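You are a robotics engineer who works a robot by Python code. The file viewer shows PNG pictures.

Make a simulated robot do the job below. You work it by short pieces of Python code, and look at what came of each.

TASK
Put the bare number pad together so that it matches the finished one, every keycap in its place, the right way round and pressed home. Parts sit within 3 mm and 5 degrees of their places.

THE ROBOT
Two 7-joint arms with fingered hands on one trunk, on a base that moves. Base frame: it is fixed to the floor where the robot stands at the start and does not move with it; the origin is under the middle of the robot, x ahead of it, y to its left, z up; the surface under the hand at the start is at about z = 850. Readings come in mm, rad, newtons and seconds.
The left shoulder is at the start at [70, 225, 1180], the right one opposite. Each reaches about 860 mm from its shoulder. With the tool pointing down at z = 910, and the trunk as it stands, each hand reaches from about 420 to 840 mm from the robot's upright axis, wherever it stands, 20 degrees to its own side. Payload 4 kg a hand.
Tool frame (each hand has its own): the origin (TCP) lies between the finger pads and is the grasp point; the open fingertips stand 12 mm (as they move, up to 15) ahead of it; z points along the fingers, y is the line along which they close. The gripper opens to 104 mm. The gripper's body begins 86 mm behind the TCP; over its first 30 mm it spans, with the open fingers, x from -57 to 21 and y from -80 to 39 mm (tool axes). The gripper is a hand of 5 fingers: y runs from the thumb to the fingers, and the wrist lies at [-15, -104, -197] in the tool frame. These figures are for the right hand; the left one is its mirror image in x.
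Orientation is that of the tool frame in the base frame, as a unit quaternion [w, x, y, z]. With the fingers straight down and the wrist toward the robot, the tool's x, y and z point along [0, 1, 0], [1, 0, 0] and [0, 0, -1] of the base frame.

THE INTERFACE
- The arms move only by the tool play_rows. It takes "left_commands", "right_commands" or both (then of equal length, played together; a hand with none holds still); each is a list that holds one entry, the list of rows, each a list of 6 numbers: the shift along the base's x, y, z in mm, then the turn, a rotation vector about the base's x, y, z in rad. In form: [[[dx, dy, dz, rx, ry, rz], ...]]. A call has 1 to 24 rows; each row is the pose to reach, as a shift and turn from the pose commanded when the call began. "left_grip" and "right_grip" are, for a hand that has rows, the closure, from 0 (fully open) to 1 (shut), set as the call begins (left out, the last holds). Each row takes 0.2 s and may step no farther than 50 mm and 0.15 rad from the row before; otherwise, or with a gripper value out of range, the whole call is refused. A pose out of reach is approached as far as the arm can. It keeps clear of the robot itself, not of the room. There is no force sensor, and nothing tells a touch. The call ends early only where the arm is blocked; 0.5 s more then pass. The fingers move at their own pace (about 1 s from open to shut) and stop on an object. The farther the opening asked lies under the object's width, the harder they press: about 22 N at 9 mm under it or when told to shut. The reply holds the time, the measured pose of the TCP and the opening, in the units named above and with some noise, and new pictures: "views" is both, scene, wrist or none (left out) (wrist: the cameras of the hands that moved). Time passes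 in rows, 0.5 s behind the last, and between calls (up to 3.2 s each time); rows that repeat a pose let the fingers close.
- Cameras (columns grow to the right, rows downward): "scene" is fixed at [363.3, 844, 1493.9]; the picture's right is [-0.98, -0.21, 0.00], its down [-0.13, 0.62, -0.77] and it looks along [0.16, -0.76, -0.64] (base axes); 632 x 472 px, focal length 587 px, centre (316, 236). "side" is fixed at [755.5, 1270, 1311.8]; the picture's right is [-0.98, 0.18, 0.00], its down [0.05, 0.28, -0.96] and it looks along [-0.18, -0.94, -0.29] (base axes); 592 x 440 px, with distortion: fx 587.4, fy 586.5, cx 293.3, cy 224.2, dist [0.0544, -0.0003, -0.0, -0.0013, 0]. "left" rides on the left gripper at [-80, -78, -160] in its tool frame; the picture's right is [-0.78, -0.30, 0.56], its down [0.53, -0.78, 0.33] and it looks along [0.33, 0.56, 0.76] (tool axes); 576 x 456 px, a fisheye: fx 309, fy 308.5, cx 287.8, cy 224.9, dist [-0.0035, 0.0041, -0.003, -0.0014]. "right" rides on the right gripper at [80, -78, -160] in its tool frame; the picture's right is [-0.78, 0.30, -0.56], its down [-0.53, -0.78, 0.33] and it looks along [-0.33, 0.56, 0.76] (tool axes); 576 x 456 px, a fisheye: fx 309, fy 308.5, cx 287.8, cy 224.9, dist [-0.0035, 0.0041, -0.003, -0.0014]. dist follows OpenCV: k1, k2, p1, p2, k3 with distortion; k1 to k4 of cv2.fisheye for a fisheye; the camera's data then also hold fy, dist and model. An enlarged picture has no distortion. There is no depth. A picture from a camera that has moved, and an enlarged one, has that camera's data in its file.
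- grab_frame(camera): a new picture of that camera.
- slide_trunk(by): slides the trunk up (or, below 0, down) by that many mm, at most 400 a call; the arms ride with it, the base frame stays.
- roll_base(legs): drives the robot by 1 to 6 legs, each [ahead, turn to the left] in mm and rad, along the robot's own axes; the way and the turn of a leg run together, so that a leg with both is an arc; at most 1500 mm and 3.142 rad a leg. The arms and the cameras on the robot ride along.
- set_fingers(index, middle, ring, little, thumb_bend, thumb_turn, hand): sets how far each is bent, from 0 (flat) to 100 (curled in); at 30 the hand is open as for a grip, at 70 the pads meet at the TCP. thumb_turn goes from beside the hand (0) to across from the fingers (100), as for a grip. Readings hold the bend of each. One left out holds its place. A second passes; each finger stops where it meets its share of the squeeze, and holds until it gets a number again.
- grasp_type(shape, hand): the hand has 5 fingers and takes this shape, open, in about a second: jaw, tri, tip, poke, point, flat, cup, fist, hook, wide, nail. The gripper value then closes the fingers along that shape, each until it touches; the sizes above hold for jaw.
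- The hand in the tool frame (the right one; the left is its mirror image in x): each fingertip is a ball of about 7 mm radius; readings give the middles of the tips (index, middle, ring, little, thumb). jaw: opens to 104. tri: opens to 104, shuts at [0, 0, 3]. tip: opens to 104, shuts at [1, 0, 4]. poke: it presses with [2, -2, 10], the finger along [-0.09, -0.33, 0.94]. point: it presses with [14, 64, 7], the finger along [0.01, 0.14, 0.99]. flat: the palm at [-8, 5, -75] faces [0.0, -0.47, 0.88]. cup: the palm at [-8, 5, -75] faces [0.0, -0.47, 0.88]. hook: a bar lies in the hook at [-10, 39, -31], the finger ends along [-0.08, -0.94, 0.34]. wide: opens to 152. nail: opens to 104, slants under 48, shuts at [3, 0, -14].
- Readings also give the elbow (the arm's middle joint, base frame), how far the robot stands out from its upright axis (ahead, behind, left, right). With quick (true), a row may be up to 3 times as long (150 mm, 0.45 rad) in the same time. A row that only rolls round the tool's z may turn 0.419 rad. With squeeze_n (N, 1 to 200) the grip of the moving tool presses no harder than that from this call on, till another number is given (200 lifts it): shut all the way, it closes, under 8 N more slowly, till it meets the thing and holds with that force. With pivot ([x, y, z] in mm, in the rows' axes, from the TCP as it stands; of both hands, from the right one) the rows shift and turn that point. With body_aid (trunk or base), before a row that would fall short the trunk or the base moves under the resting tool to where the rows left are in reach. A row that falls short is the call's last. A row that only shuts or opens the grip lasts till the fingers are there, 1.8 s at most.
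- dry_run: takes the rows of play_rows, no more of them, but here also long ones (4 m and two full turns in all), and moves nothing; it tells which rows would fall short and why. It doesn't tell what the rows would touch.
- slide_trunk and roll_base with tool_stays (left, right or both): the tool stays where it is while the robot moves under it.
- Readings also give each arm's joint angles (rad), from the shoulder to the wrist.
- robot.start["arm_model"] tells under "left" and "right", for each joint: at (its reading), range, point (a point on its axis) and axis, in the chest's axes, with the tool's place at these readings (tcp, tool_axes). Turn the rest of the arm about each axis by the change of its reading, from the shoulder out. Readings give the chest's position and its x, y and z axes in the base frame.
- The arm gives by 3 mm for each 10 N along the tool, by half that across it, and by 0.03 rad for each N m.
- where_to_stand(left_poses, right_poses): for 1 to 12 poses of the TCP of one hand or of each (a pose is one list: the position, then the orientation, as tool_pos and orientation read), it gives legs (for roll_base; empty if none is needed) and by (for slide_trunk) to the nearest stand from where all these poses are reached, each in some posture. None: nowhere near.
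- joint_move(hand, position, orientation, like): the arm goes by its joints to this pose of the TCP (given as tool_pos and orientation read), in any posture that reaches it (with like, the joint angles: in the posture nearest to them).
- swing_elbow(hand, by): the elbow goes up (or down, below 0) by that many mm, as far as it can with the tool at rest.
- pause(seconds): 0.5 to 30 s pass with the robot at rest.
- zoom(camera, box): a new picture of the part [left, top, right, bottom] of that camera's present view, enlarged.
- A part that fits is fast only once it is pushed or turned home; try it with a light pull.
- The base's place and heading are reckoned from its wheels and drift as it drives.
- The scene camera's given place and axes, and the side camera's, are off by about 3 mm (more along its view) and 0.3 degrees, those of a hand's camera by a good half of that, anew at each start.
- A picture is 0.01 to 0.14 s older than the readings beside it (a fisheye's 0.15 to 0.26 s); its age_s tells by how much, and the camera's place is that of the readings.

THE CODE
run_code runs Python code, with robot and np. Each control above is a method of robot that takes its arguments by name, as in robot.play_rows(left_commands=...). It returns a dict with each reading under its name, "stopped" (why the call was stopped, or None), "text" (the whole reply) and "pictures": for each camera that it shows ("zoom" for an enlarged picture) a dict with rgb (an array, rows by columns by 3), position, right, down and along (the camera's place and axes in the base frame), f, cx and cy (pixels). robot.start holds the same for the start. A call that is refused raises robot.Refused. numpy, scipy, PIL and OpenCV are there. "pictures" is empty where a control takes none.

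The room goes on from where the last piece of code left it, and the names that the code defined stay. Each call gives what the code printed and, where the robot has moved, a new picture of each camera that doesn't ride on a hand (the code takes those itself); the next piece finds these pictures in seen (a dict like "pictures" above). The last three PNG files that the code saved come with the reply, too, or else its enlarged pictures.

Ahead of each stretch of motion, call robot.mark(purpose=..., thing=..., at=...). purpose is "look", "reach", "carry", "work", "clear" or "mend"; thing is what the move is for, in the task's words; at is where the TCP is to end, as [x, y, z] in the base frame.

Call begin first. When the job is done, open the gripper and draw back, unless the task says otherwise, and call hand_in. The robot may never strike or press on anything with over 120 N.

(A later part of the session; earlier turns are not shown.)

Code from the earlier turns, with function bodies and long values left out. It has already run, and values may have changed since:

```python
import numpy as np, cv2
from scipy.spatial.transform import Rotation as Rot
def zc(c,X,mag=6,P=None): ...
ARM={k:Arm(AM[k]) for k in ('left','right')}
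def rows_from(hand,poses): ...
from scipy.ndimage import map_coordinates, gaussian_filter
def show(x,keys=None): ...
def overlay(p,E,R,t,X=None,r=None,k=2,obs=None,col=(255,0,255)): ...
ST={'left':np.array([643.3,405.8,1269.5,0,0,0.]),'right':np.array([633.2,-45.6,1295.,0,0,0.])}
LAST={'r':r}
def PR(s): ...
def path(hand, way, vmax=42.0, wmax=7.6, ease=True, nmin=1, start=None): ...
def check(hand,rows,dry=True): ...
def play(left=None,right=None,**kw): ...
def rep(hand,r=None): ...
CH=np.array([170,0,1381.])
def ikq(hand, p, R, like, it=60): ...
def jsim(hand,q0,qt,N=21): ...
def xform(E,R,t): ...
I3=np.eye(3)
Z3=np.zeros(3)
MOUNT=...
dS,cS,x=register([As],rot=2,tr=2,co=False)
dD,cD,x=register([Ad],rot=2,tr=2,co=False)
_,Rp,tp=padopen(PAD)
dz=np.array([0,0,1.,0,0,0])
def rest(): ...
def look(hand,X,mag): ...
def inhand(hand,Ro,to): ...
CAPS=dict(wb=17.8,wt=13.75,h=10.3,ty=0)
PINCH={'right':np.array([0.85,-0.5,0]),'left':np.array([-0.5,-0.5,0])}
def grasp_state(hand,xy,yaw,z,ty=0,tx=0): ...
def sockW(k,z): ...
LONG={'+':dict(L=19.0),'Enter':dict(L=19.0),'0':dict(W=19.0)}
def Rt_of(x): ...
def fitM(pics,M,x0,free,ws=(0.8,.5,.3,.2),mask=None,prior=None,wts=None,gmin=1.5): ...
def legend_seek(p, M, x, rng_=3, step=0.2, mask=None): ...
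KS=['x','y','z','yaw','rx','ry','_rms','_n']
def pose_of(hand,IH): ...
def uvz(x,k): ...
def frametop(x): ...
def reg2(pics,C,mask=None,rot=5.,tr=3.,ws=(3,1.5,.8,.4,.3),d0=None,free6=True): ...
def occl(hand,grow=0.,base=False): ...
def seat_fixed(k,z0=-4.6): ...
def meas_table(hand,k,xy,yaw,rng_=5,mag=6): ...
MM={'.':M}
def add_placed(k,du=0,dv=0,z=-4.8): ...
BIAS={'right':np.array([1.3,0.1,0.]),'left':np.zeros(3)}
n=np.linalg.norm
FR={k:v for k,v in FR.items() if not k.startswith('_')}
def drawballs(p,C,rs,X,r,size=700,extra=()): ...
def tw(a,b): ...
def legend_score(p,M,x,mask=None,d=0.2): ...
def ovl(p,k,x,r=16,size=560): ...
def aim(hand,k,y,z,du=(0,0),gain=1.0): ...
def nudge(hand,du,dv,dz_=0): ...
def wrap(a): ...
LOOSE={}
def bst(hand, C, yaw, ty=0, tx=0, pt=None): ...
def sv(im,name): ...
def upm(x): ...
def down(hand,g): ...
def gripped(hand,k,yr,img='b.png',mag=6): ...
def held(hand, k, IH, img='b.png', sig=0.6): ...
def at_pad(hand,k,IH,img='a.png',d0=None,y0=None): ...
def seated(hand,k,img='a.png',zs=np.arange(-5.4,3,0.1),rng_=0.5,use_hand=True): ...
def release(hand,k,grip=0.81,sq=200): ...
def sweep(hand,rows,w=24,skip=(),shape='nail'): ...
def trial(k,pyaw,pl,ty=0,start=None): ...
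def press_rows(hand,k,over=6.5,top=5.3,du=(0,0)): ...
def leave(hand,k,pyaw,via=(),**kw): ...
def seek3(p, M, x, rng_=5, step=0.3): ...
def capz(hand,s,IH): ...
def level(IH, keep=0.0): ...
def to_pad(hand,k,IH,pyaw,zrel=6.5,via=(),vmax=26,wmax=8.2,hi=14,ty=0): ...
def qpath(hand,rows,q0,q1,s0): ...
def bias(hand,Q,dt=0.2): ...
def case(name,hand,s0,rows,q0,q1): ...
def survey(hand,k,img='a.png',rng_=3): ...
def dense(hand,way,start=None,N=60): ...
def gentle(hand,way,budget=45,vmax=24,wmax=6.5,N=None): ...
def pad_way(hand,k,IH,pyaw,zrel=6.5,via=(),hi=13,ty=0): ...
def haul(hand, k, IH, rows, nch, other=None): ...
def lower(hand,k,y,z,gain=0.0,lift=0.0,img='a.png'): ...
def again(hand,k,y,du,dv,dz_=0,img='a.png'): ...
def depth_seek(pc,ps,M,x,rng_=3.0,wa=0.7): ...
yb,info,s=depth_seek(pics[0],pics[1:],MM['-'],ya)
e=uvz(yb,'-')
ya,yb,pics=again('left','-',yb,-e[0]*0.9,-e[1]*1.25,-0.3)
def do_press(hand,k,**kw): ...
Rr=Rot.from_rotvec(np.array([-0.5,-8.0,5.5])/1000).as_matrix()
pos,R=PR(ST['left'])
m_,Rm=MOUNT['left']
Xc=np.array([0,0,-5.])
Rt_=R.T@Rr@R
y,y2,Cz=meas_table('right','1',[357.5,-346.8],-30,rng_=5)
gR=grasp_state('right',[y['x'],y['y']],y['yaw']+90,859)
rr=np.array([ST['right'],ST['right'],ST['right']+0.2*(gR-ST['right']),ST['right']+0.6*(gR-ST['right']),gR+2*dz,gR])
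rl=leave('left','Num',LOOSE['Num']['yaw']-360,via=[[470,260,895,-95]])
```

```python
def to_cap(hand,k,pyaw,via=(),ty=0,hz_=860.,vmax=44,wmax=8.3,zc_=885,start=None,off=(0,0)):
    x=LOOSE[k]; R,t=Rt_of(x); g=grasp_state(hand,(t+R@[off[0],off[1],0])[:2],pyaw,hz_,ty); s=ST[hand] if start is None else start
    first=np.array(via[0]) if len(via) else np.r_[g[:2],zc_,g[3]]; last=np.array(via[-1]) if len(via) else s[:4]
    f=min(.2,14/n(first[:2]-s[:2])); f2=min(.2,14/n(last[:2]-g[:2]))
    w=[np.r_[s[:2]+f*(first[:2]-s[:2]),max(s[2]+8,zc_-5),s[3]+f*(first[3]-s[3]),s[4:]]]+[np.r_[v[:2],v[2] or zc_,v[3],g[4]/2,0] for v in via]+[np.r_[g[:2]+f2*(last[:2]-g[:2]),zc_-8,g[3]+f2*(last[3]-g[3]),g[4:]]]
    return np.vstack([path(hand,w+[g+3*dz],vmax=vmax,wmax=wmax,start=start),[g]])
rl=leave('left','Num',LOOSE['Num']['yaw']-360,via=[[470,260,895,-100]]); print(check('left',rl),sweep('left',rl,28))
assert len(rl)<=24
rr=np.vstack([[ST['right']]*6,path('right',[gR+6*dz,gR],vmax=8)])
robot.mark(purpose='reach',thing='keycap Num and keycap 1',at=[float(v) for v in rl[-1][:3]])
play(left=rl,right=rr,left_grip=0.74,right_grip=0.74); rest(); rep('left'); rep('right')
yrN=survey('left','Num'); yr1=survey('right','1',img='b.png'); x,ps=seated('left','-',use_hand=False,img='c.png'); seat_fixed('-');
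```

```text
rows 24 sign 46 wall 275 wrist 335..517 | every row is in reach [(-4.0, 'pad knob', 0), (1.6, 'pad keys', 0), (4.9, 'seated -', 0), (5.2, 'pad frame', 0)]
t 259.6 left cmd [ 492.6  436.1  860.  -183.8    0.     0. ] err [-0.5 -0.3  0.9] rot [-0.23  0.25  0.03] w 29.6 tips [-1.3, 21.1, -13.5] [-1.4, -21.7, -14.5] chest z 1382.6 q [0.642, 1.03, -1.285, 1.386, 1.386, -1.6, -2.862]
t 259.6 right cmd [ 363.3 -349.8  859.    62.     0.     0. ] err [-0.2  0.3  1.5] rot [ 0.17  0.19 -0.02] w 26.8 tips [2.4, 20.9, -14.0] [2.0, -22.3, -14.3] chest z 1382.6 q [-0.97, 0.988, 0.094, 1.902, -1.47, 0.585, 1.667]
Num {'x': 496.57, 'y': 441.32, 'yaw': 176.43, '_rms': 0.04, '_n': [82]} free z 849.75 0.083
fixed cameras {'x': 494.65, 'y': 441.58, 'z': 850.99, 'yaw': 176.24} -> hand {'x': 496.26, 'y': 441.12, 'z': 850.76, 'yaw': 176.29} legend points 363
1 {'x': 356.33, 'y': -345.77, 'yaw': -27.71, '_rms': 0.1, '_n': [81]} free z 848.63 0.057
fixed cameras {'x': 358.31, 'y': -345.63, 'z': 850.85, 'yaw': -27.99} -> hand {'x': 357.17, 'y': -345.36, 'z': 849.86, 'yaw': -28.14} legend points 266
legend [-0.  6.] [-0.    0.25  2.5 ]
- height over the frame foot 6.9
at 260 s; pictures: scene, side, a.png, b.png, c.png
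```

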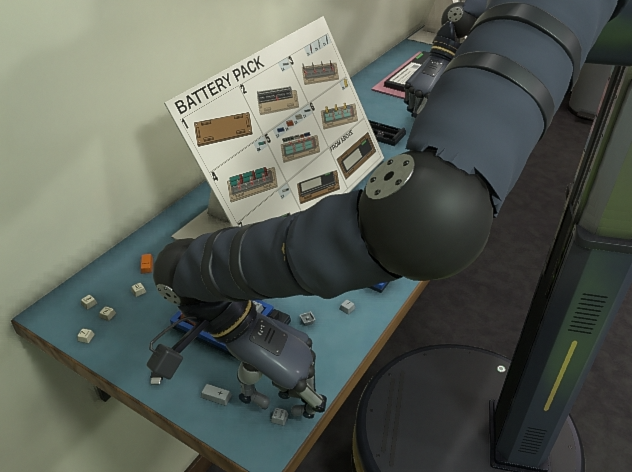

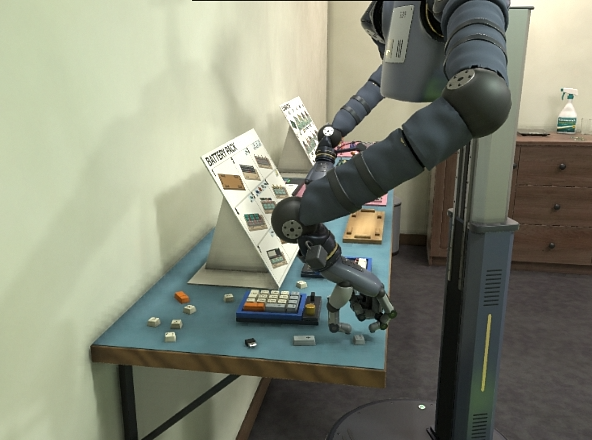

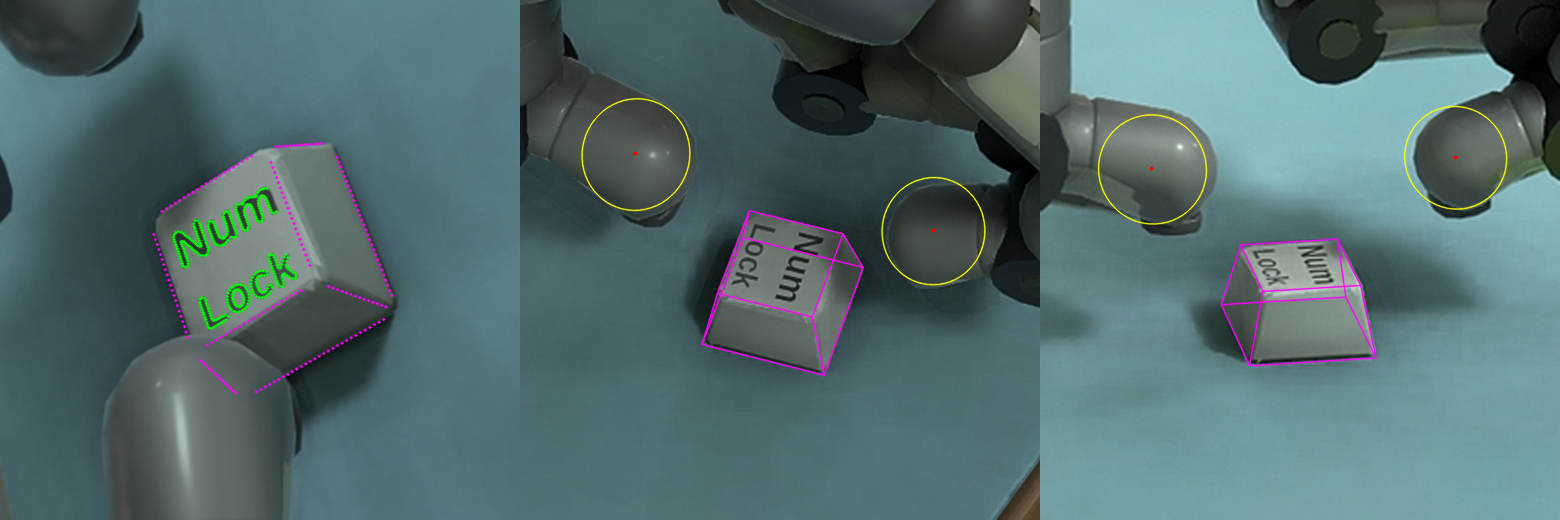

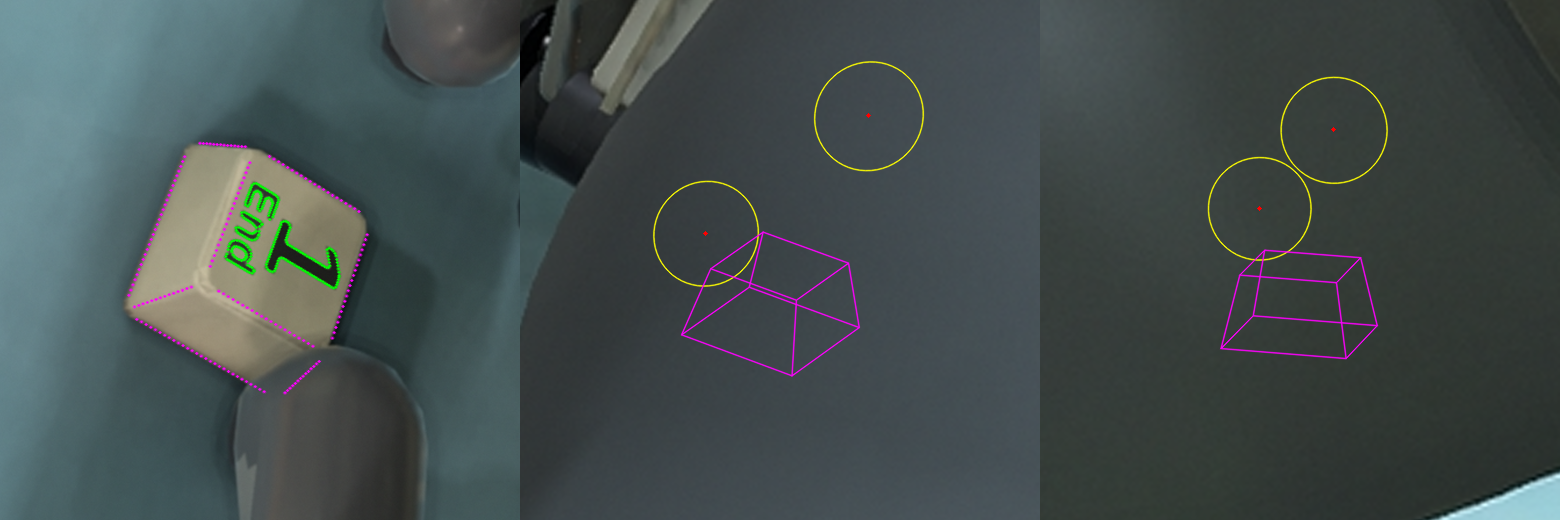

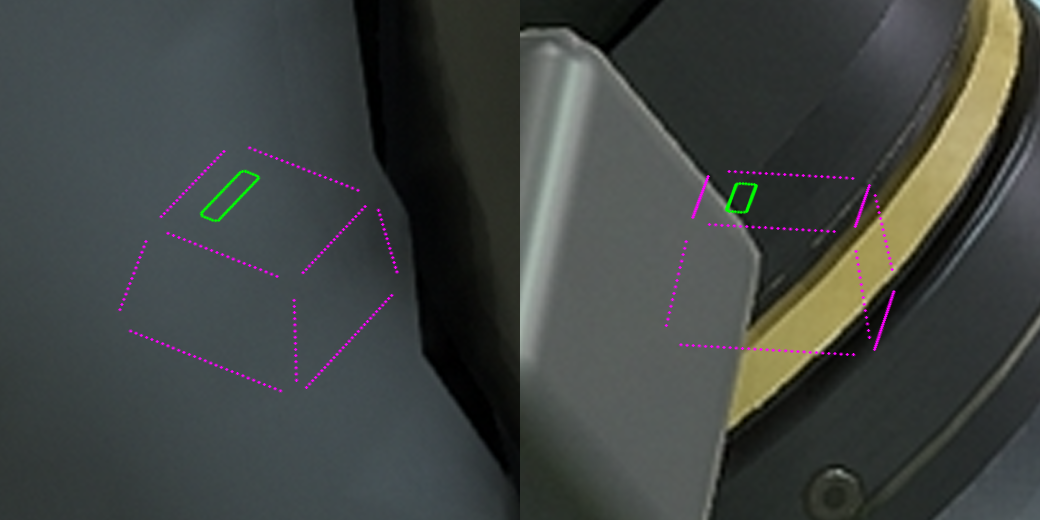

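```python
b=grasp_state('right',sockW('1',0)[:2],69,870); s=ST['right']
pts=path('right',[np.r_[tw(432,-140),850,64,0,0],np.r_[tw(425,100),850,69,0,0],np.r_[tw(380,200),880,69,0,0],b],vmax=28)
r=robot.dry_run(right_commands=[rows_from('right',[PR(p) for p in pts])]); print(r['text'][:900]); print([k for k in r])
q=np.array(LAST['r']['right_joint angles'])
for p in pts[::2]:
    q,e=ikq('right',*PR(p),q,it=20); print(p[:3].round(),q.round(2),round(e,1))
print(ARM['right'].lim.round(2).tolist(), LAST['r']['right_elbow'])
```

```text
every row is in reach
right fingertips at the last pose, as now bent (base frame): [[437.0, 183.0, 884.0], [438.0, 156.0, 917.0], [452.0, 148.0, 926.0], [462.0, 143.0, 931.0], [421.0, 143.0, 885.0]]
['stopped', 'text', 'every row is in reach', 'right fingertips at the last pose, as now bent (base frame)', 'pictures']
[ 359. -338.  857.] [-0.97  0.99  0.07  1.92 -1.51  0.56  1.7 ] 0.0
[ 352. -288.  850.] [-0.89  0.9  -0.04  2.   -1.79  0.58  1.89] 0.0
[ 365. -234.  850.] [-0.77  0.77 -0.14  2.06 -2.06  0.7   2.08] 0.0
[ 388. -184.  850.] [-0.62  0.64 -0.24  2.08 -2.25  0.83  2.19] 0.0
[ 413. -134.  850.] [-0.49  0.51 -0.34  2.06 -2.4   0.95  2.27] 0.0
[430. -81. 850.] [-0.39  0.37 -0.43  2.02 -2.54  1.02  2.33] 0.0
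[431. -27. 857.] [-0.35  0.24 -0.51  2.   -2.69  1.08  2.39] 0.0
[427.  25. 877.] [-0.34  0.11 -0.59  2.01 -2.85  1.14  2.46] 0.0
[427.  81. 880.] [-0.31 -0.02 -0.67  1.92 -2.98  1.15  2.5 ] 0.0
[429. 136. 875.] [-0.27 -0.14 -0.73  1.78 -3.08  1.11  2.54] 0.0
[431. 163. 870.] [-0.25 -0.2  -0.76  1.69 -3.13  1.07  2.56] 0.0
[[-1.15, 2.97], [-0.4, 2.57], [-2.57, 2.57], [0.03, 2.51], [-2.86, 2.86], [-2.01, 2.01], [-3.0, 3.0]] [104.4, -502.3, 1264.6]
at 260 s; pictures: scene, side
```

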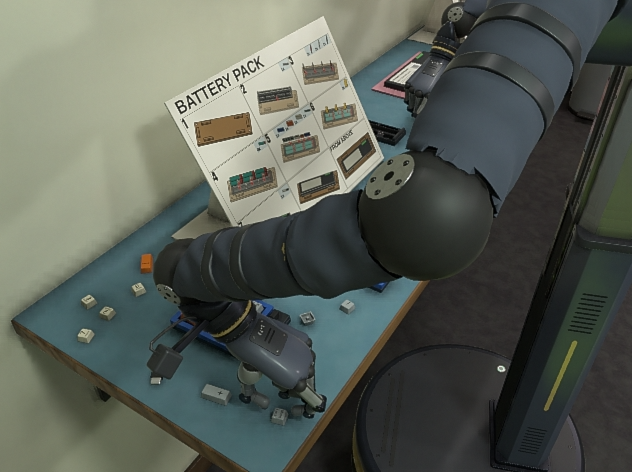

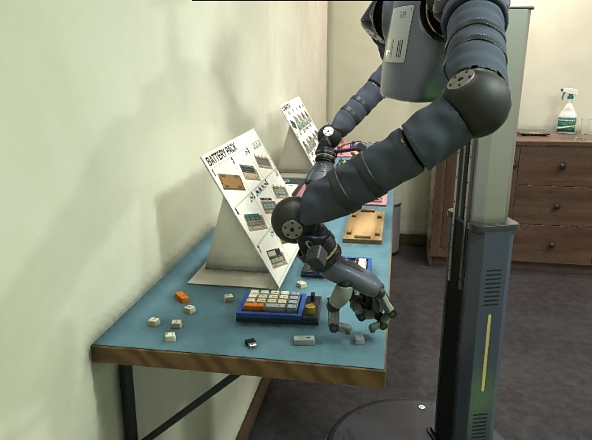

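```python
q0=np.array(LAST['r']['right_joint angles']); p,R=PR(ST['right'])
for like in ([0.134,1.443,-1.403,2.044,-0.318,-0.3,0.759],[0.476,1.414,-1.773,2.047,-0.38,-0.2,0.841],[0.8,1.3,-2.1,2.0,-0.6,-0.3,1.0],[-0.5,1.3,-0.6,1.9,1.2,-0.4,-1.0],[-0.97,0.99,0.09,1.9,1.67,-0.585,-1.47]):
    for up_ in (0,40):
        q,e=ikq('right',p+[0,0,up_],R,like); dev,cl,zmin,L,P_=jsim('right',q0,q); print(up_,q.round(2),round(e,1),'dev',round(dev),'zmin',round(zmin),'len',round(L))
# self-motion at this pose
q=q0.copy()
for i in range(16):
    q,e=ikq('right',p,R,q+np.array([0.1,0,-0.13,0,0,0,0]),it=30); print(q.round(2), (ARM['right'].fk(q,True)[2][3]+CH).round())
```

```text
0 [-0.14  1.49 -1.15  1.9   0.18  0.16  0.35] 0.0 dev 97 zmin 848 len 195
40 [ 0.29  1.61 -1.56  2.03  0.24  0.15  0.33] 0.0 dev 125 zmin 848 len 258
0 [ 0.16  1.5  -1.47  1.9   0.35  0.17  0.2 ] 0.0 dev 119 zmin 848 len 240
40 [ 0.65  1.62 -1.92  2.03  0.12  0.15  0.44] 0.0 dev 137 zmin 848 len 283
0 [ 0.38  1.5  -1.7   1.9   0.45  0.17  0.11] 0.0 dev 134 zmin 848 len 271
40 [ 1.09  1.63 -2.34  2.03 -0.09  0.15  0.64] 0.0 dev 146 zmin 848 len 302
0 [-0.99  1.06  0.05  1.9   1.74 -0.51 -1.5 ] 0.0 dev 120 zmin 836 len 317
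40 [ 0.06  1.61 -1.34  2.03  3.45 -0.15 -2.88] 0.0 dev 152 zmin 848 len 370
0 [-0.98  0.99  0.1   1.9   1.67 -0.58 -1.47] 0.0 dev 127 zmin 834 len 337
40 [-1.13  1.01  0.28  2.03  1.66 -0.61 -1.39] 0.0 dev 128 zmin 848 len 341
[-0.98  1.01  0.09  1.9  -1.45  0.56  1.66] [ 106. -505. 1267.]
[-0.98  1.03  0.07  1.9  -1.43  0.54  1.66] [ 111. -509. 1271.]
[-0.98  1.05  0.06  1.9  -1.41  0.52  1.65] [ 115. -512. 1274.]
[-0.99  1.07  0.04  1.9  -1.39  0.5   1.64] [ 120. -515. 1278.]
[-0.99  1.09  0.03  1.9  -1.37  0.48  1.63] [ 125. -519. 1281.]
[-0.99  1.12  0.01  1.9  -1.34  0.45  1.62] [ 130. -522. 1285.]
[-0.99  1.14 -0.    1.9  -1.31  0.43  1.61] [ 135. -525. 1288.]
[-0.99  1.16 -0.02  1.9  -1.28  0.41  1.59] [ 141. -528. 1292.]
[-0.99  1.18 -0.04  1.9  -1.25  0.38  1.58] [ 146. -530. 1295.]
[-0.98  1.2  -0.06  1.9  -1.22  0.36  1.56] [ 151. -533. 1298.]
[-0.98  1.22 -0.08  1.9  -1.18  0.34  1.53] [ 157. -535. 1301.]
[-0.97  1.24 -0.1   1.9  -1.15  0.32  1.51] [ 162. -537. 1304.]
[-0.97  1.26 -0.12  1.9  -1.11  0.31  1.48] [ 167. -539. 1307.]
[-0.96  1.28 -0.14  1.9  -1.07  0.29  1.45] [ 172. -541. 1309.]
[-0.95  1.3  -0.16  1.9  -1.03  0.27  1.42] [ 176. -542. 1311.]
[-0.94  1.31 -0.19  1.9  -0.98  0.26  1.39] [ 180. -543. 1313.]
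at 260 s; pictures: none, as the robot has not moved
```

```python
robot.mark(purpose='reach',thing='keycap 1',at=[float(v) for v in ST['right'][:3]])
r=robot.swing_elbow(hand='right',by=70); LAST['r']=r; print(r['stopped'],r['right_elbow']); rep('right'); print(r['text'][:200])
```

```text
None [215.8, -552.2, 1328.2]
t 261.4 right cmd [ 363.3 -349.8  859.    62.     0.     0. ] err [ 1.3 -1.1  0.2] rot [0.   0.   0.11] w 26.8 tips [2.4, 20.9, -14.0] [2.0, -22.3, -14.3] chest z 1381.3 q [-0.716, 1.438, -0.508, 1.906, -0.384, 0.169, 0.869]
t: 261.4
left_tool_pos: [492.3, 436.0, 861.2]
left_orientation: [-0.001, -0.684, 0.73, 0.001]
left_grip_width: 29.6
left_shape: nail
left_bend: [71.0, 93.0, 95.0, 96.0, 50.0, 100.0]
left_fingertips: [
at 261 s; pictures: scene, side
```

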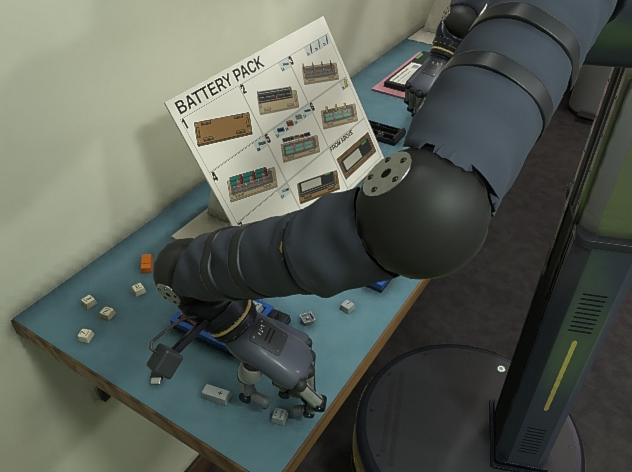

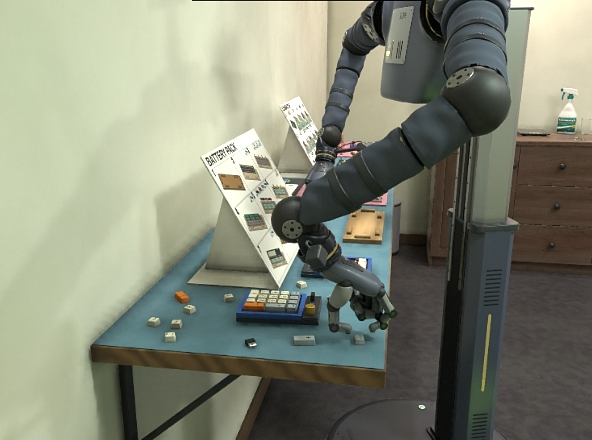

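```python
q=np.array(LAST['r']['right_joint angles'])
for p in pts[::3]:
    q,e=ikq('right',*PR(p),q,it=20); print(p[:3].round(),q.round(2),round(e,1))
rest(); yrN=survey('left','Num',img='c.png'); yr1=survey('right','1',img='c.png')
def grasp_of(hand,yr,pyaw,ty=0,over=1.3,off=(0,0)):
    R,t=Rt_of(yr); c=t+R@[off[0],off[1],0]; pt=np.r_[PINCH[hand][:2],-14.3]; g=bst(hand,np.r_[c[:2],0],pyaw,ty,0,pt)
    g[2]+=yr['z']+8.8*np.cos(np.radians(ty))+4.5*abs(np.sin(np.radians(ty)))-over; return g
def take(jobs,sq=5,up_=9,pre=0.78):
    # jobs: hand -> (key, measured pose, grasp state)
    robot.mark(purpose='reach',thing=' and '.join('keycap '+j[0] for j in jobs.values()),at=[float(v) for v in list(jobs.values())[0][2][:3]])
    play(**{h_:down(h_,j[2]) for h_,j in jobs.items()},**({h_+'_grip':pre for h_ in jobs} if pre else {}))
    play(**{h_:[j[2]] for h_,j in jobs.items()},**{h_+'_grip':1.0 for h_ in jobs},squeeze_n=sq); out={}; ims=[]
    for h_,(k,yr,g) in jobs.items(): rep(h_); out[h_]=gripped(h_,k,dict(yr,z=yr['z']-0.9),img=None)[1]
    robot.mark(purpose='carry',thing=' and '.join('keycap '+j[0] for j in jobs.values()),at=[float(v) for v in (list(jobs.values())[0][2]+up_*dz)[:3]])
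    play(**{h_:[j[2]+0.4*up_*dz,j[2]+up_*dz] for h_,j in jobs.items()})
    for h_,(k,yr,g) in jobs.items():
        sc,J=held(h_,k,out[h_],img=None); y_=pose_of(h_,J); ims.append(ovl(look(h_,[y_['x'],y_['y'],y_['z']+6],6),k,y_,24)); v=J[1]-MOUNT[h_][0]; v/=v[2]
        out[h_]=(J[0],J[1]-0.6*(J[1][2]-out[h_][1][2])*v); print(h_,'in hand',out[h_][1].round(2))
    sv(np.hstack(ims),'a.png'); return out
IHs=take({'left':('Num',yrN,grasp_of('left',yrN,yrN['yaw']-360)),'right':('1',yr1,grasp_of('right',yr1,yr1['yaw']+90))},up_=8)
```

```text
[ 359. -338.  857.] [-0.64  1.42 -0.6   1.92 -0.44  0.14  0.91] 0.0
[ 356. -261.  850.] [ 0.06  1.34 -1.36  2.04 -0.09 -0.11  0.56] 0.0
[ 388. -184.  850.] [ 0.34  1.16 -1.56  2.07  0.17 -0.33  0.37] 0.0
[ 423. -108.  850.] [ 0.47  0.93 -1.6   2.04  0.28 -0.52  0.32] 0.0
[431. -27. 857.] [ 0.48  0.7  -1.57  2.    0.27 -0.71  0.37] 0.0
[427.  53. 880.] [ 0.48  0.47 -1.56  1.97  0.24 -0.91  0.41] 0.0
[429. 136. 875.] [ 0.48  0.22 -1.56  1.78  0.23 -0.97  0.43] 0.0
Num {'x': 496.66, 'y': 441.28, 'yaw': 176.39, '_rms': 0.05, '_n': [82]} free z 849.53 0.084
fixed cameras {'x': 494.65, 'y': 441.58, 'z': 850.99, 'yaw': 176.24} -> hand {'x': 496.27, 'y': 441.01, 'z': 850.58, 'yaw': 176.23} legend points 363
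1 {'x': 356.39, 'y': -344.65, 'yaw': -27.83, '_rms': 0.11, '_n': [88]} free z 849.0 0.062
fixed cameras {'x': 358.31, 'y': -345.63, 'z': 850.85, 'yaw': -27.99} -> hand {'x': 357.1, 'y': -344.34, 'z': 850.16, 'yaw': -28.14} legend points 267
t 264.2 left cmd [ 494.3  435.5  841.8 -183.8    0.     0. ] err [-1.  0.  2.] rot [-0.07  0.25  0.04] w 12.8 tips [-4.4, 13.3, -14.2] [-3.4, -14.8, -14.9] chest z 1381.3 q [0.656, 0.993, -1.326, 1.325, 1.389, -1.567, -2.88]
gripped 32 {'x': 496.99, 'y': 441.73, 'z': 849.68, 'yaw': 176.63, 'rx': -0.05, 'ry': -0.18, '_rms': 0.02, '_n': [368]} [-3.66 -1.47 -5.9 ]
t 264.2 right cmd [ 362.1 -348.6  841.5   61.9    0.     0. ] err [ 1.6 -0.3  1.6] rot [0.25 0.06 0.13] w 14.0 tips [3.6, 13.9, -14.3] [3.2, -15.2, -14.9] chest z 1381.3 q [-0.579, 1.384, -0.637, 1.855, -0.478, 0.182, 0.937]
gripped 39 {'x': 357.35, 'y': -343.05, 'z': 849.26, 'yaw': -29.1, 'rx': 0.37, 'ry': -0.61, '_rms': 0.01, '_n': [341]} [ 3.19  0.45 -5.9 ]
held 28 {'x': 498.17, 'y': 442.59, 'z': 859.24, 'yaw': 177.98, 'rx': 0.05, 'ry': -0.64, '_rms': 0.02, '_n': [353]} [-4.6  -2.59 -7.46] w 12.8
left in hand [-4.12 -2.12 -6.52]
held 39 {'x': 356.62, 'y': -343.49, 'z': 857.57, 'yaw': -29.42, 'rx': -0.64, 'ry': -0.9, '_rms': 0.03, '_n': [355]} [ 3.63 -0.28 -6.21] w 12.7
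right in hand [ 3.53 -0.18 -6.02]
at 265 s; pictures: scene, side, c.png, a.png
```

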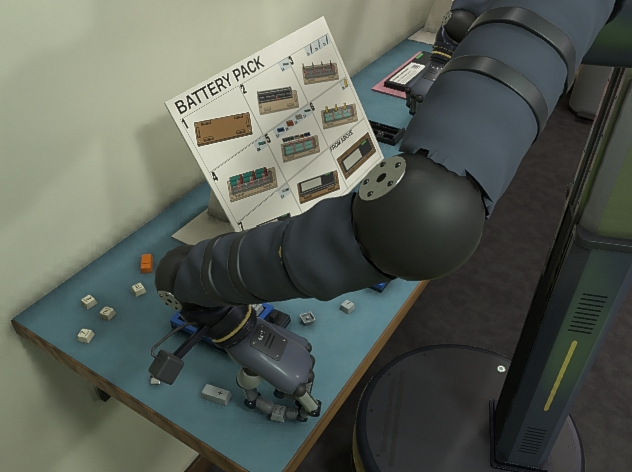

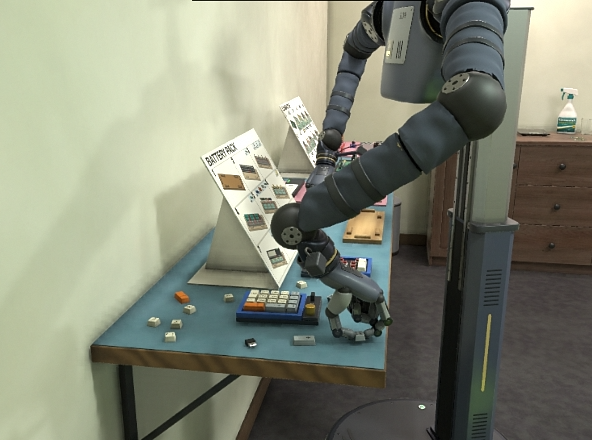

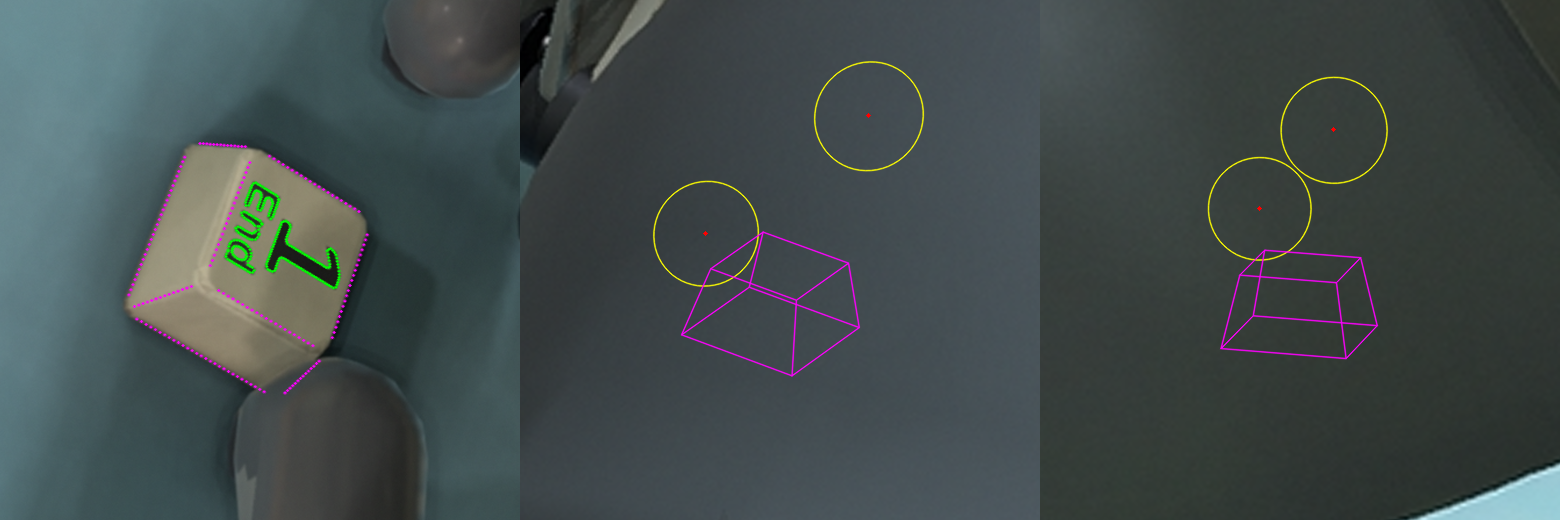

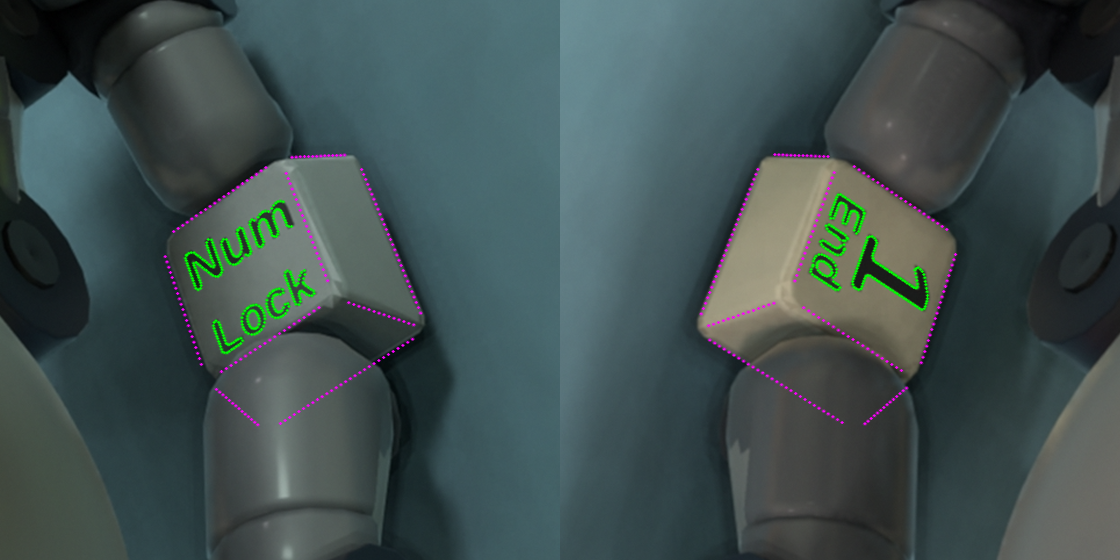

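```python
IHN=level(IHs['left']); IH1=level(IHs['right']); zl=ST['left'][2]; zr_=ST['right'][2]
wayL=[np.r_[482,395,zl,-135,0,0],np.r_[474,352,zl+2,-88,0,0]]+pad_way('left','Num',IHN,-21,via=[[474,330,868,-72],[478,250,880,-42]],zrel=7)[2:]
wayL.insert(2,np.r_[474,322,866,-68,0,0])
rowsL,nL=gentle('left',wayL,budget=50); print(check('left',rowsL),sweep('left',rowsL,15,skip=('Num',)))
wayR=[np.r_[tw(440,-150),zr_,63,0,0],np.r_[tw(428,-60),zr_,66,0,0],np.r_[tw(422,95),zr_,69,0,0]]
rowsR,nR=gentle('right',wayR,budget=20); print(check('right',rowsR),sweep('right',rowsR,15,skip=('1',)))
```

```text
gentle: rows 168 in 7 calls; bias [-30.   9.  44.]
rows 168 sign 45 wall 274 wrist 343..529 | every row is in reach [(4.0, 'seated 4', 167), (5.6, 'pad keys', 167), (9.2, 'pad frame', 167), (12.5, 'pad deck', 167)]
gentle: rows 84 in 4 calls; bias [-5. 22. 14.]
rows 84 sign 14 wall 205 wrist 359..410 | every row is in reach [(8.8, 'tray', 9), (np.float64(17.1), 'sign', 55), (25.2, 'wood', 75), (30.3, 'plate', 54)]
at 265 s; pictures: scene, side
```

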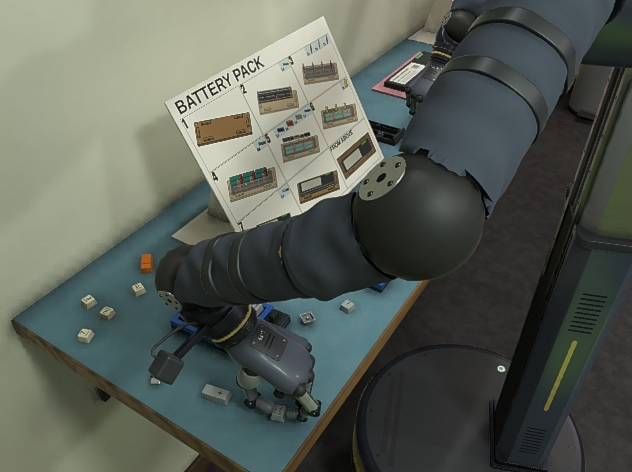

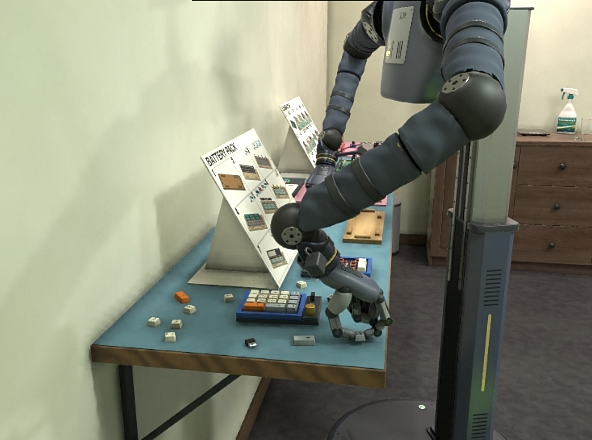

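```python
def coef(hand,way):
    P=dense(hand,way); q=np.array(LAST['r'][hand+'_joint angles']); Q=[]
    for s in P: q,e=ikq(hand,*PR(s),q,it=14); Q.append(q)
    Q=np.array(Q); B=bias(hand,Q,dt=1.0); c=np.maximum(np.abs(B[:,2]),0.25*n(B,axis=1)); return round(np.sqrt(c).sum()**2/0.2), round(B[:,2].sum()*60/0.2), (B[::6,2]*60).round().tolist(), Q[-1].round(2)
for via in ([[478,300,880,-103]],[[478,300,880,-70]],[[478,300,880,-135]],[[430,320,880,-103]],[[540,300,880,-103]],[[560,330,880,-120]]):
    print(via,coef('left',pad_way('left','Num',IHN,-21,via=via,zrel=7)))
print('to -111+90?',coef('left',[np.r_[478,330,zl,-100,0,0]]), coef('right',wayR))
```

```text
[[478, 300, 880, -103]] (5314, 5728, [12.0, 8.0, 9.0, 11.0, 12.0, 17.0, 33.0, 48.0, 23.0, 18.0], array([-0.31,  0.65, -0.62,  2.12, -0.01, -0.89,  0.52]))
[[478, 300, 880, -70]] (6146, 6855, [10.0, 8.0, 10.0, 11.0, 12.0, 16.0, 39.0, 58.0, 30.0, 27.0], array([-0.3 ,  0.66, -0.63,  2.12, -0.01, -0.89,  0.54]))
[[478, 300, 880, -135]] (4951, 5110, [14.0, 9.0, 9.0, 10.0, 11.0, 16.0, 28.0, 43.0, 21.0, 13.0], array([-0.33,  0.63, -0.59,  2.12,  0.  , -0.88,  0.48]))
[[430, 320, 880, -103]] (5564, 5801, [14.0, 11.0, 12.0, 12.0, 12.0, 17.0, 38.0, 37.0, 19.0, 17.0], array([-0.31,  0.65, -0.61,  2.12, -0.  , -0.88,  0.52]))
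[[540, 300, 880, -103]] (5716, 6460, [11.0, 6.0, 7.0, 9.0, 12.0, 19.0, 34.0, 58.0, 35.0, 25.0], array([-0.3 ,  0.66, -0.63,  2.12, -0.01, -0.89,  0.54]))
[[560, 330, 880, -120]] (6014, 6835, [11.0, 6.0, 6.0, 9.0, 16.0, 22.0, 35.0, 59.0, 37.0, 26.0], array([-0.31,  0.65, -0.62,  2.12, -0.01, -0.89,  0.52]))
to -111+90? (657, 667, [1.0, 1.0, 2.0, 2.0, 2.0, 2.0, 2.0, 3.0, 3.0, 3.0], array([ 0.33,  1.18, -1.1 ,  1.59,  1.92, -0.87, -1.82])) (1187, 1090, [6.0, 9.0, 3.0, 2.0, 2.0, 3.0, 3.0, 3.0, 3.0, 3.0], array([ 0.73,  0.78, -1.9 ,  2.01,  0.1 , -0.58,  0.68]))
at 265 s; pictures: none, as the robot has not moved
```

```python
def gentle(hand,way,budget=70,vmax=24,wmax=6.5,shape=None):
    P=dense(hand,way); q=np.array(LAST['r'][hand+'_joint angles']); Q=[]
    for s in P: q,e=ikq(hand,*PR(s),q,it=14); Q.append(q)
    B=bias(hand,np.array(Q),dt=1.0); c=gaussian_filter(np.maximum(np.abs(B[:,2]),0.25*n(B,axis=1)),3,mode='nearest'); D_=np.diff(P,axis=0)
    tmin=0.2*np.maximum(n(D_[:,:3],axis=1)/vmax,n(D_[:,3:],axis=1)/wmax); t=np.maximum(np.sqrt(c)*np.sqrt(c).sum()/budget,tmin); T_=np.r_[0,np.cumsum(t)]
    m=T_[-1]/0.2; nch=int(np.ceil(m/22.6)); per=int(np.ceil(m/nch+1.3))
    if shape: nch,per=shape
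    w=np.ones(per); w[0]=.5; w[-1]=.35; w[-2]=.8; w=np.tile(w,nch); tt=np.cumsum(w)/w.sum()*T_[-1]; rows=np.array([[np.interp(x,T_,P[:,j]) for j in range(6)] for x in tt])
    print('gentle: rows',len(rows),'in',nch,'calls; bias',((B/t[:,None]).sum(0)*m/w.sum()).round(0)); return rows,nch
def haul(jobs,nch,img='b.png'):
    # jobs: hand -> (key, in-hand pose, rows)
    def shot(h_): y0=pose_of(h_,jobs[h_][1]); X=np.array([y0['x'],y0['y'],y0['z']+6]); return drawballs(look(h_,X,6),[],[],X,20,size=380)
    ims={h_:[shot(h_)] for h_ in jobs}
    try:
        for i in range(nch):
            play(**{h_:np.array_split(j[2],nch)[i] for h_,j in jobs.items()})
            for h_,j in jobs.items():
                ims[h_].append(shot(h_)); w=LAST['r'][h_+'_grip_width']
                if w<5: raise RuntimeError(h_+' lost it')
                sc,J=held(h_,j[0],j[1],img=None)
                if w<9.5 and i<nch-1: raise RuntimeError(h_+' sliding')
    finally:
        m=min(len(v) for v in ims.values()); sv(np.vstack([np.hstack(v[:m]) for v in ims.values()]),img)
    rest()
rowsL,nL=gentle('left',pad_way('left','Num',IHN,-21,via=[[476,310,872,-130]],zrel=7),budget=78); print(check('left',rowsL),sweep('left',rowsL,15,skip=('Num',)))
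rowsR,nR=gentle('right',wayR,shape=(nL,len(rowsL)//nL))
robot.mark(purpose='carry',thing='keycap Num and keycap 1',at=[float(v) for v in rowsL[-1][:3]])
assert nL<=4 and sweep('left',rowsL,15,skip=('Num',))[0][0]>2
haul({'left':('Num',IHN,rowsL),'right':('1',IH1,rowsR)},nL); rep('left'); rep('right')
ya,yb,pics=at_pad('left','Num',IHN,d0=np.r_[BIAS['left'],0,0,0])
```

```text
gentle: rows 69 in 3 calls; bias [-69.  11.  75.]
rows 69 sign 45 wall 271 wrist 346..521 | every row is in reach [(4.0, 'seated 4', 68), (5.6, 'pad keys', 68), (9.2, 'pad frame', 68), (12.5, 'pad deck', 68)]
gentle: rows 69 in 3 calls; bias [-5. 30. 16.]
held 27 {'x': 475.27, 'y': 297.14, 'z': 880.75, 'yaw': -120.03, 'rx': 0.13, 'ry': 0.72, '_rms': 0.01, '_n': [352]} [-3.24 -1.77 -5.99] w 12.9
held 39 {'x': 352.28, 'y': -272.69, 'z': 857.51, 'yaw': -27.59, 'rx': -0.63, 'ry': -0.85, '_rms': 0.03, '_n': [356]} [ 3.63 -0.28 -6.15] w 12.4
held 29 {'x': 476.77, 'y': 222.77, 'z': 883.04, 'yaw': -73.06, 'rx': -0.04, 'ry': 0.67, '_rms': 0.01, '_n': [362]} [-3.16 -1.74 -5.8 ] w 12.9
held 38 {'x': 382.8, 'y': -168.01, 'z': 857.17, 'yaw': -22.34, 'rx': -0.73, 'ry': -0.73, '_rms': 0.02, '_n': [351]} [ 3.83 -0.64 -5.81] w 12.2
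held 23 {'x': 479.92, 'y': 147.23, 'z': 881.3, 'yaw': -23.07, 'rx': -1.29, 'ry': -0.78, '_rms': 0.03, '_n': [361]} [-4.59 -3.09 -7.81] w 12.8
held 39 {'x': 421.77, 'y': -60.38, 'z': 857.12, 'yaw': -20.31, 'rx': -0.86, 'ry': -0.75, '_rms': 0.02, '_n': [350]} [ 3.85 -0.62 -5.76] w 12.2
t 280.4 left cmd [483.5 147.6 871.5 -22.5  -0.   -0. ] err [-1.5 -1.1 -0.2] rot [ 0.19  0.13 -0.04] w 12.8 tips [-3.6, 13.1, -13.6] [-2.2, -15.0, -14.8] chest z 1382.7 q [-0.309, 0.646, -0.616, 2.117, -0.003, -0.89, 0.513]
t 280.4 right cmd [427.7 -64.8 849.5  69.    0.    0. ] err [-0.4 -1.1  0.5] rot [0.02 0.11 0.02] w 12.2 tips [3.9, 13.1, -13.8] [1.7, -15.0, -14.6] chest z 1382.7 q [0.742, 0.77, -1.916, 2.009, 0.094, -0.576, 0.705]
reg [ -2.64  -0.78  -0.66   2.95   2.18 -15.71] {'s': 380, 'f': 438, 'l': 491} 0.086
hand   17 {'yaw': -23.97, 'rx': -1.78, 'ry': -0.52, '_rms': 0.03, '_n': [323]} [ 1.03 -1.73  7.59]
stereo [(7, 2.6, 0.7), (3, 3.0, 0.8)] [ 1.03 -1.73  7.59]
at 280 s; pictures: scene, side, b.png, a.png
```

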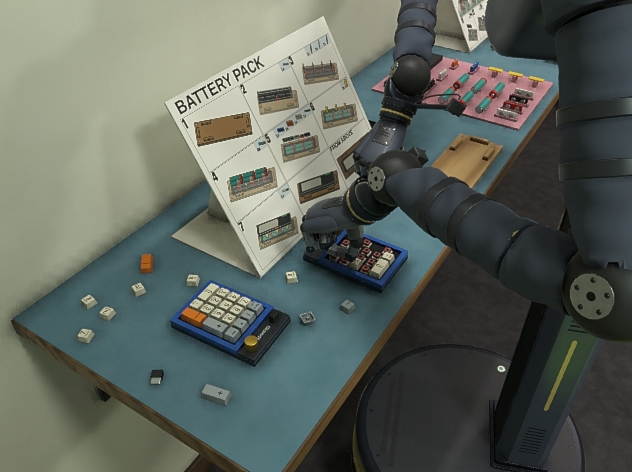

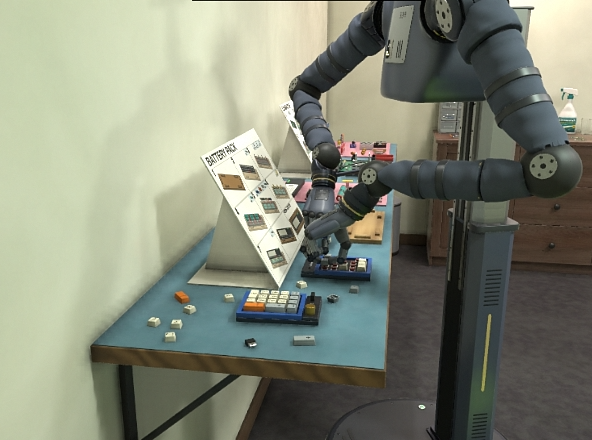

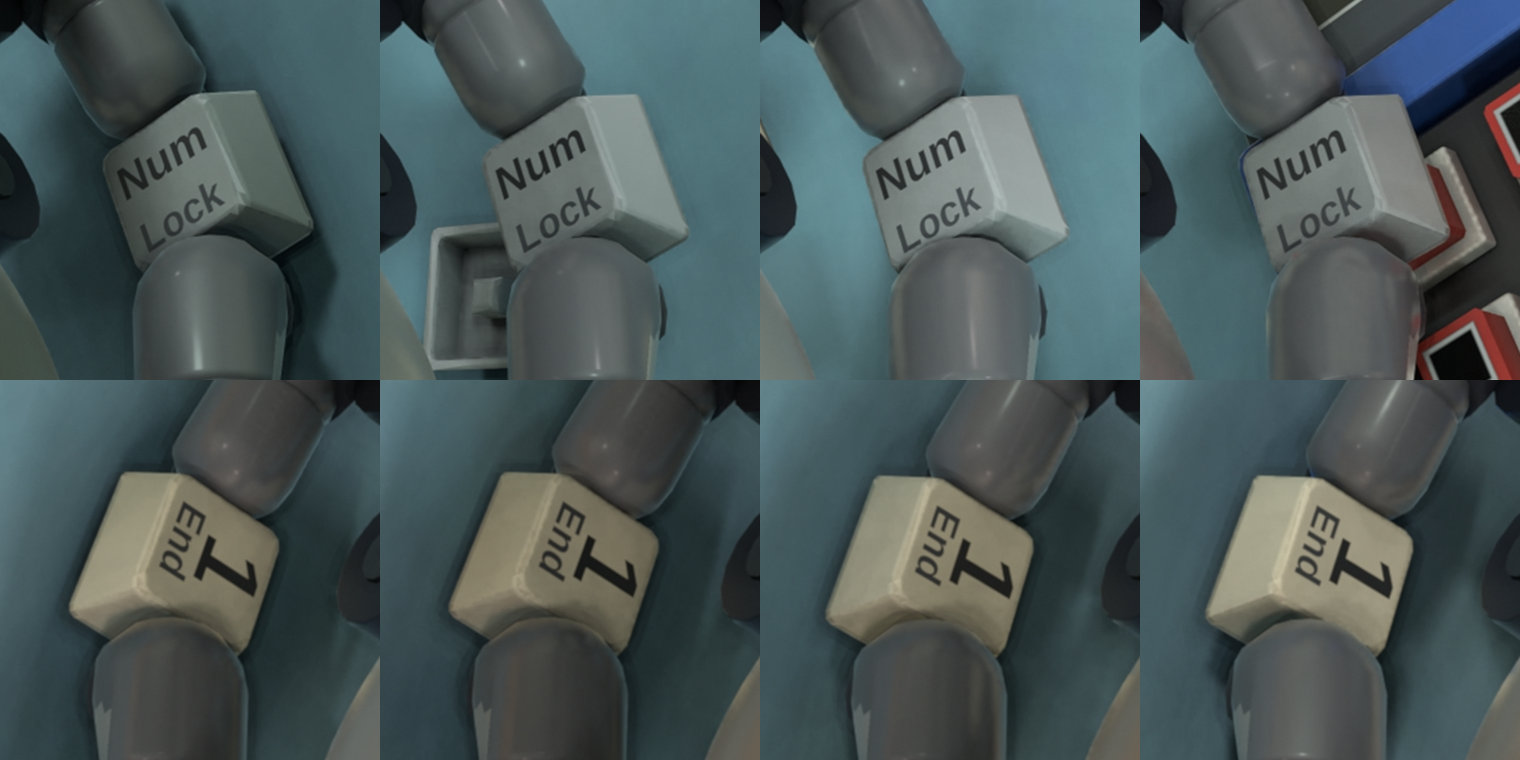

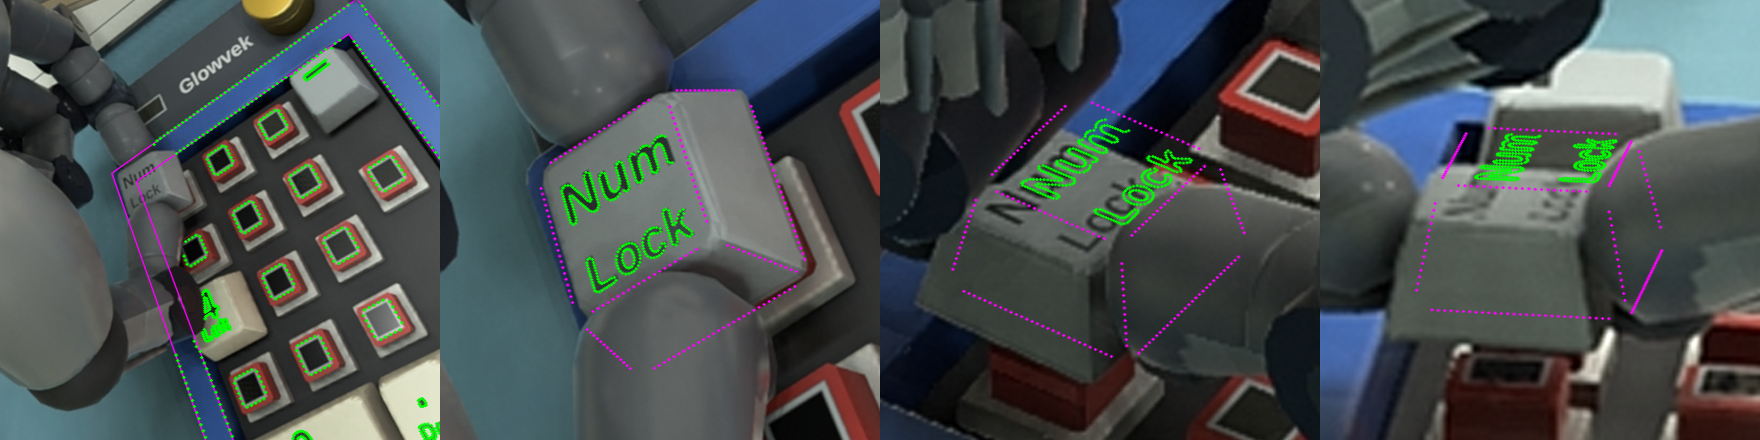

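```python
HOLD={'left':IHN,'right':IH1}
def apply_d(y,d,C,inv=False):
    R,t=Rt_of(y); Rr=Rot.from_rotvec(np.array(d[3:])/1000).as_matrix()
    if inv: t=C+Rr.T@(t-d[:3]-C); R=Rr.T@R
    else: t=C+Rr@(t-C)+d[:3]; R=Rr@R
    e=Rot.from_matrix(R).as_euler('ZXY',degrees=True); return dict(x=t[0],y=t[1],z=t[2],yaw=wrap(e[0]+90),rx=e[1],ry=e[2])
def at_pad(hand,k,img='a.png',d0=None,extra=()):
    M=MM[k]; y0=pose_of(hand,HOLD[hand]); X=np.array([y0['x'],y0['y'],y0['z']+5]); mk=occl(hand)
    Ch=look(hand,X,6 if k not in LONG else 5.5); Ph=look(hand,(X+tp)/2-[0,0,4],2.2); Pm=look(hand,X-[0,0,6],3.6)
    d,cR,cnt,rms,obs=reg2([Ph,Pm],X,mask=mk,d0=d0,rot=10); print('reg',d.round(2),cnt,round(rms,3)); LAST['d']=d
    pc=cR(Ch); y1,sc=legend_seek(pc,M,apply_d(y0,d,X),rng_=2.5,step=.15)
    ya=fitM([pc],M,y1,['x','y','yaw','rx','ry'],mask=mk,ws=(.5,.35,.2),prior={'rx':(y1['rx'],1.5),'ry':(y1['ry'],1.5)}); print('hand  ',round(float(sc)),round(legend_score(pc,M,ya,d=.12)[0]),show(ya,KS[3:]),uvz(ya,k))
    Sz=cS(zc('scene',X,6)); Dz=cD(zc('side',X,6)); ps=[Sz,Dz]+list(extra)
    yb,info,ok=depth_seek(pc,ps,M,ya,rng_=2.5); print('stereo',info,uvz(yb,k))
    if ok:
        v=np.array([ya['x'],ya['y'],ya['z']])-pc['position']; v/=n(v); s=np.array([yb[c]-ya[c] for c in 'xyz'])@v; yh=dict(ya,**dict(zip('xyz',np.array([ya[c] for c in 'xyz'])+s*v)))
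    else: yh=ya
    HOLD[hand]=inhand(hand,*Rt_of(apply_d(yh,d,X,inv=True))); print('in hand',HOLD[hand][1].round(2))
    a=overlay(cR(Ph),xform(*frametop(FR)),I3,Z3,X=(X+tp)/2,r=60,obs=obs[0])
    sv(np.hstack([a]+[ovl(p,k,yb,18 if k not in LONG else 24,440) for p in [pc]+ps]),img)
    return yb
def lower(hand,k,y,z,gain=0.0,img='a.png',du=(0,0),**kw):
    g,J=aim(hand,k,y,z,gain=gain,du=du); s=ST[hand]; print('move',(g-s).round(2))
    play(**{hand:[np.r_[g[:2],s[2]-0.35*(s[2]-g[2]),g[3:]],g]}); rest(); rep(hand); return at_pad(hand,k,d0=LAST['d'],img=img,**kw)
def again(hand,k,y,gain=1.15,dz_=0,img='a.png',**kw):
    e=uvz(y,k); play(**{hand:[nudge(hand,-e[0]*gain,-e[1]*gain,dz_)]}); rest(); rep(hand); return at_pad(hand,k,d0=LAST['d'],img=img,**kw)
yb=at_pad('left','Num',d0=LAST['d'])
```

```text
reg [ -2.64  -0.78  -0.66   3.01   2.05 -15.89] {'s': 380, 'f': 439, 'l': 491} 0.087
hand   26 37 {'yaw': -24.18, 'rx': -0.7, 'ry': -0.27, '_rms': 0.02, '_n': [318]} [ 0.15 -0.59  5.94]
stereo [(20, 1.9, 0.8), (5, 1.9, 0.7)] [-0.65  0.61  4.77]
in hand [-3.06 -1.49 -5.08]
at 280 s; pictures: a.png
```

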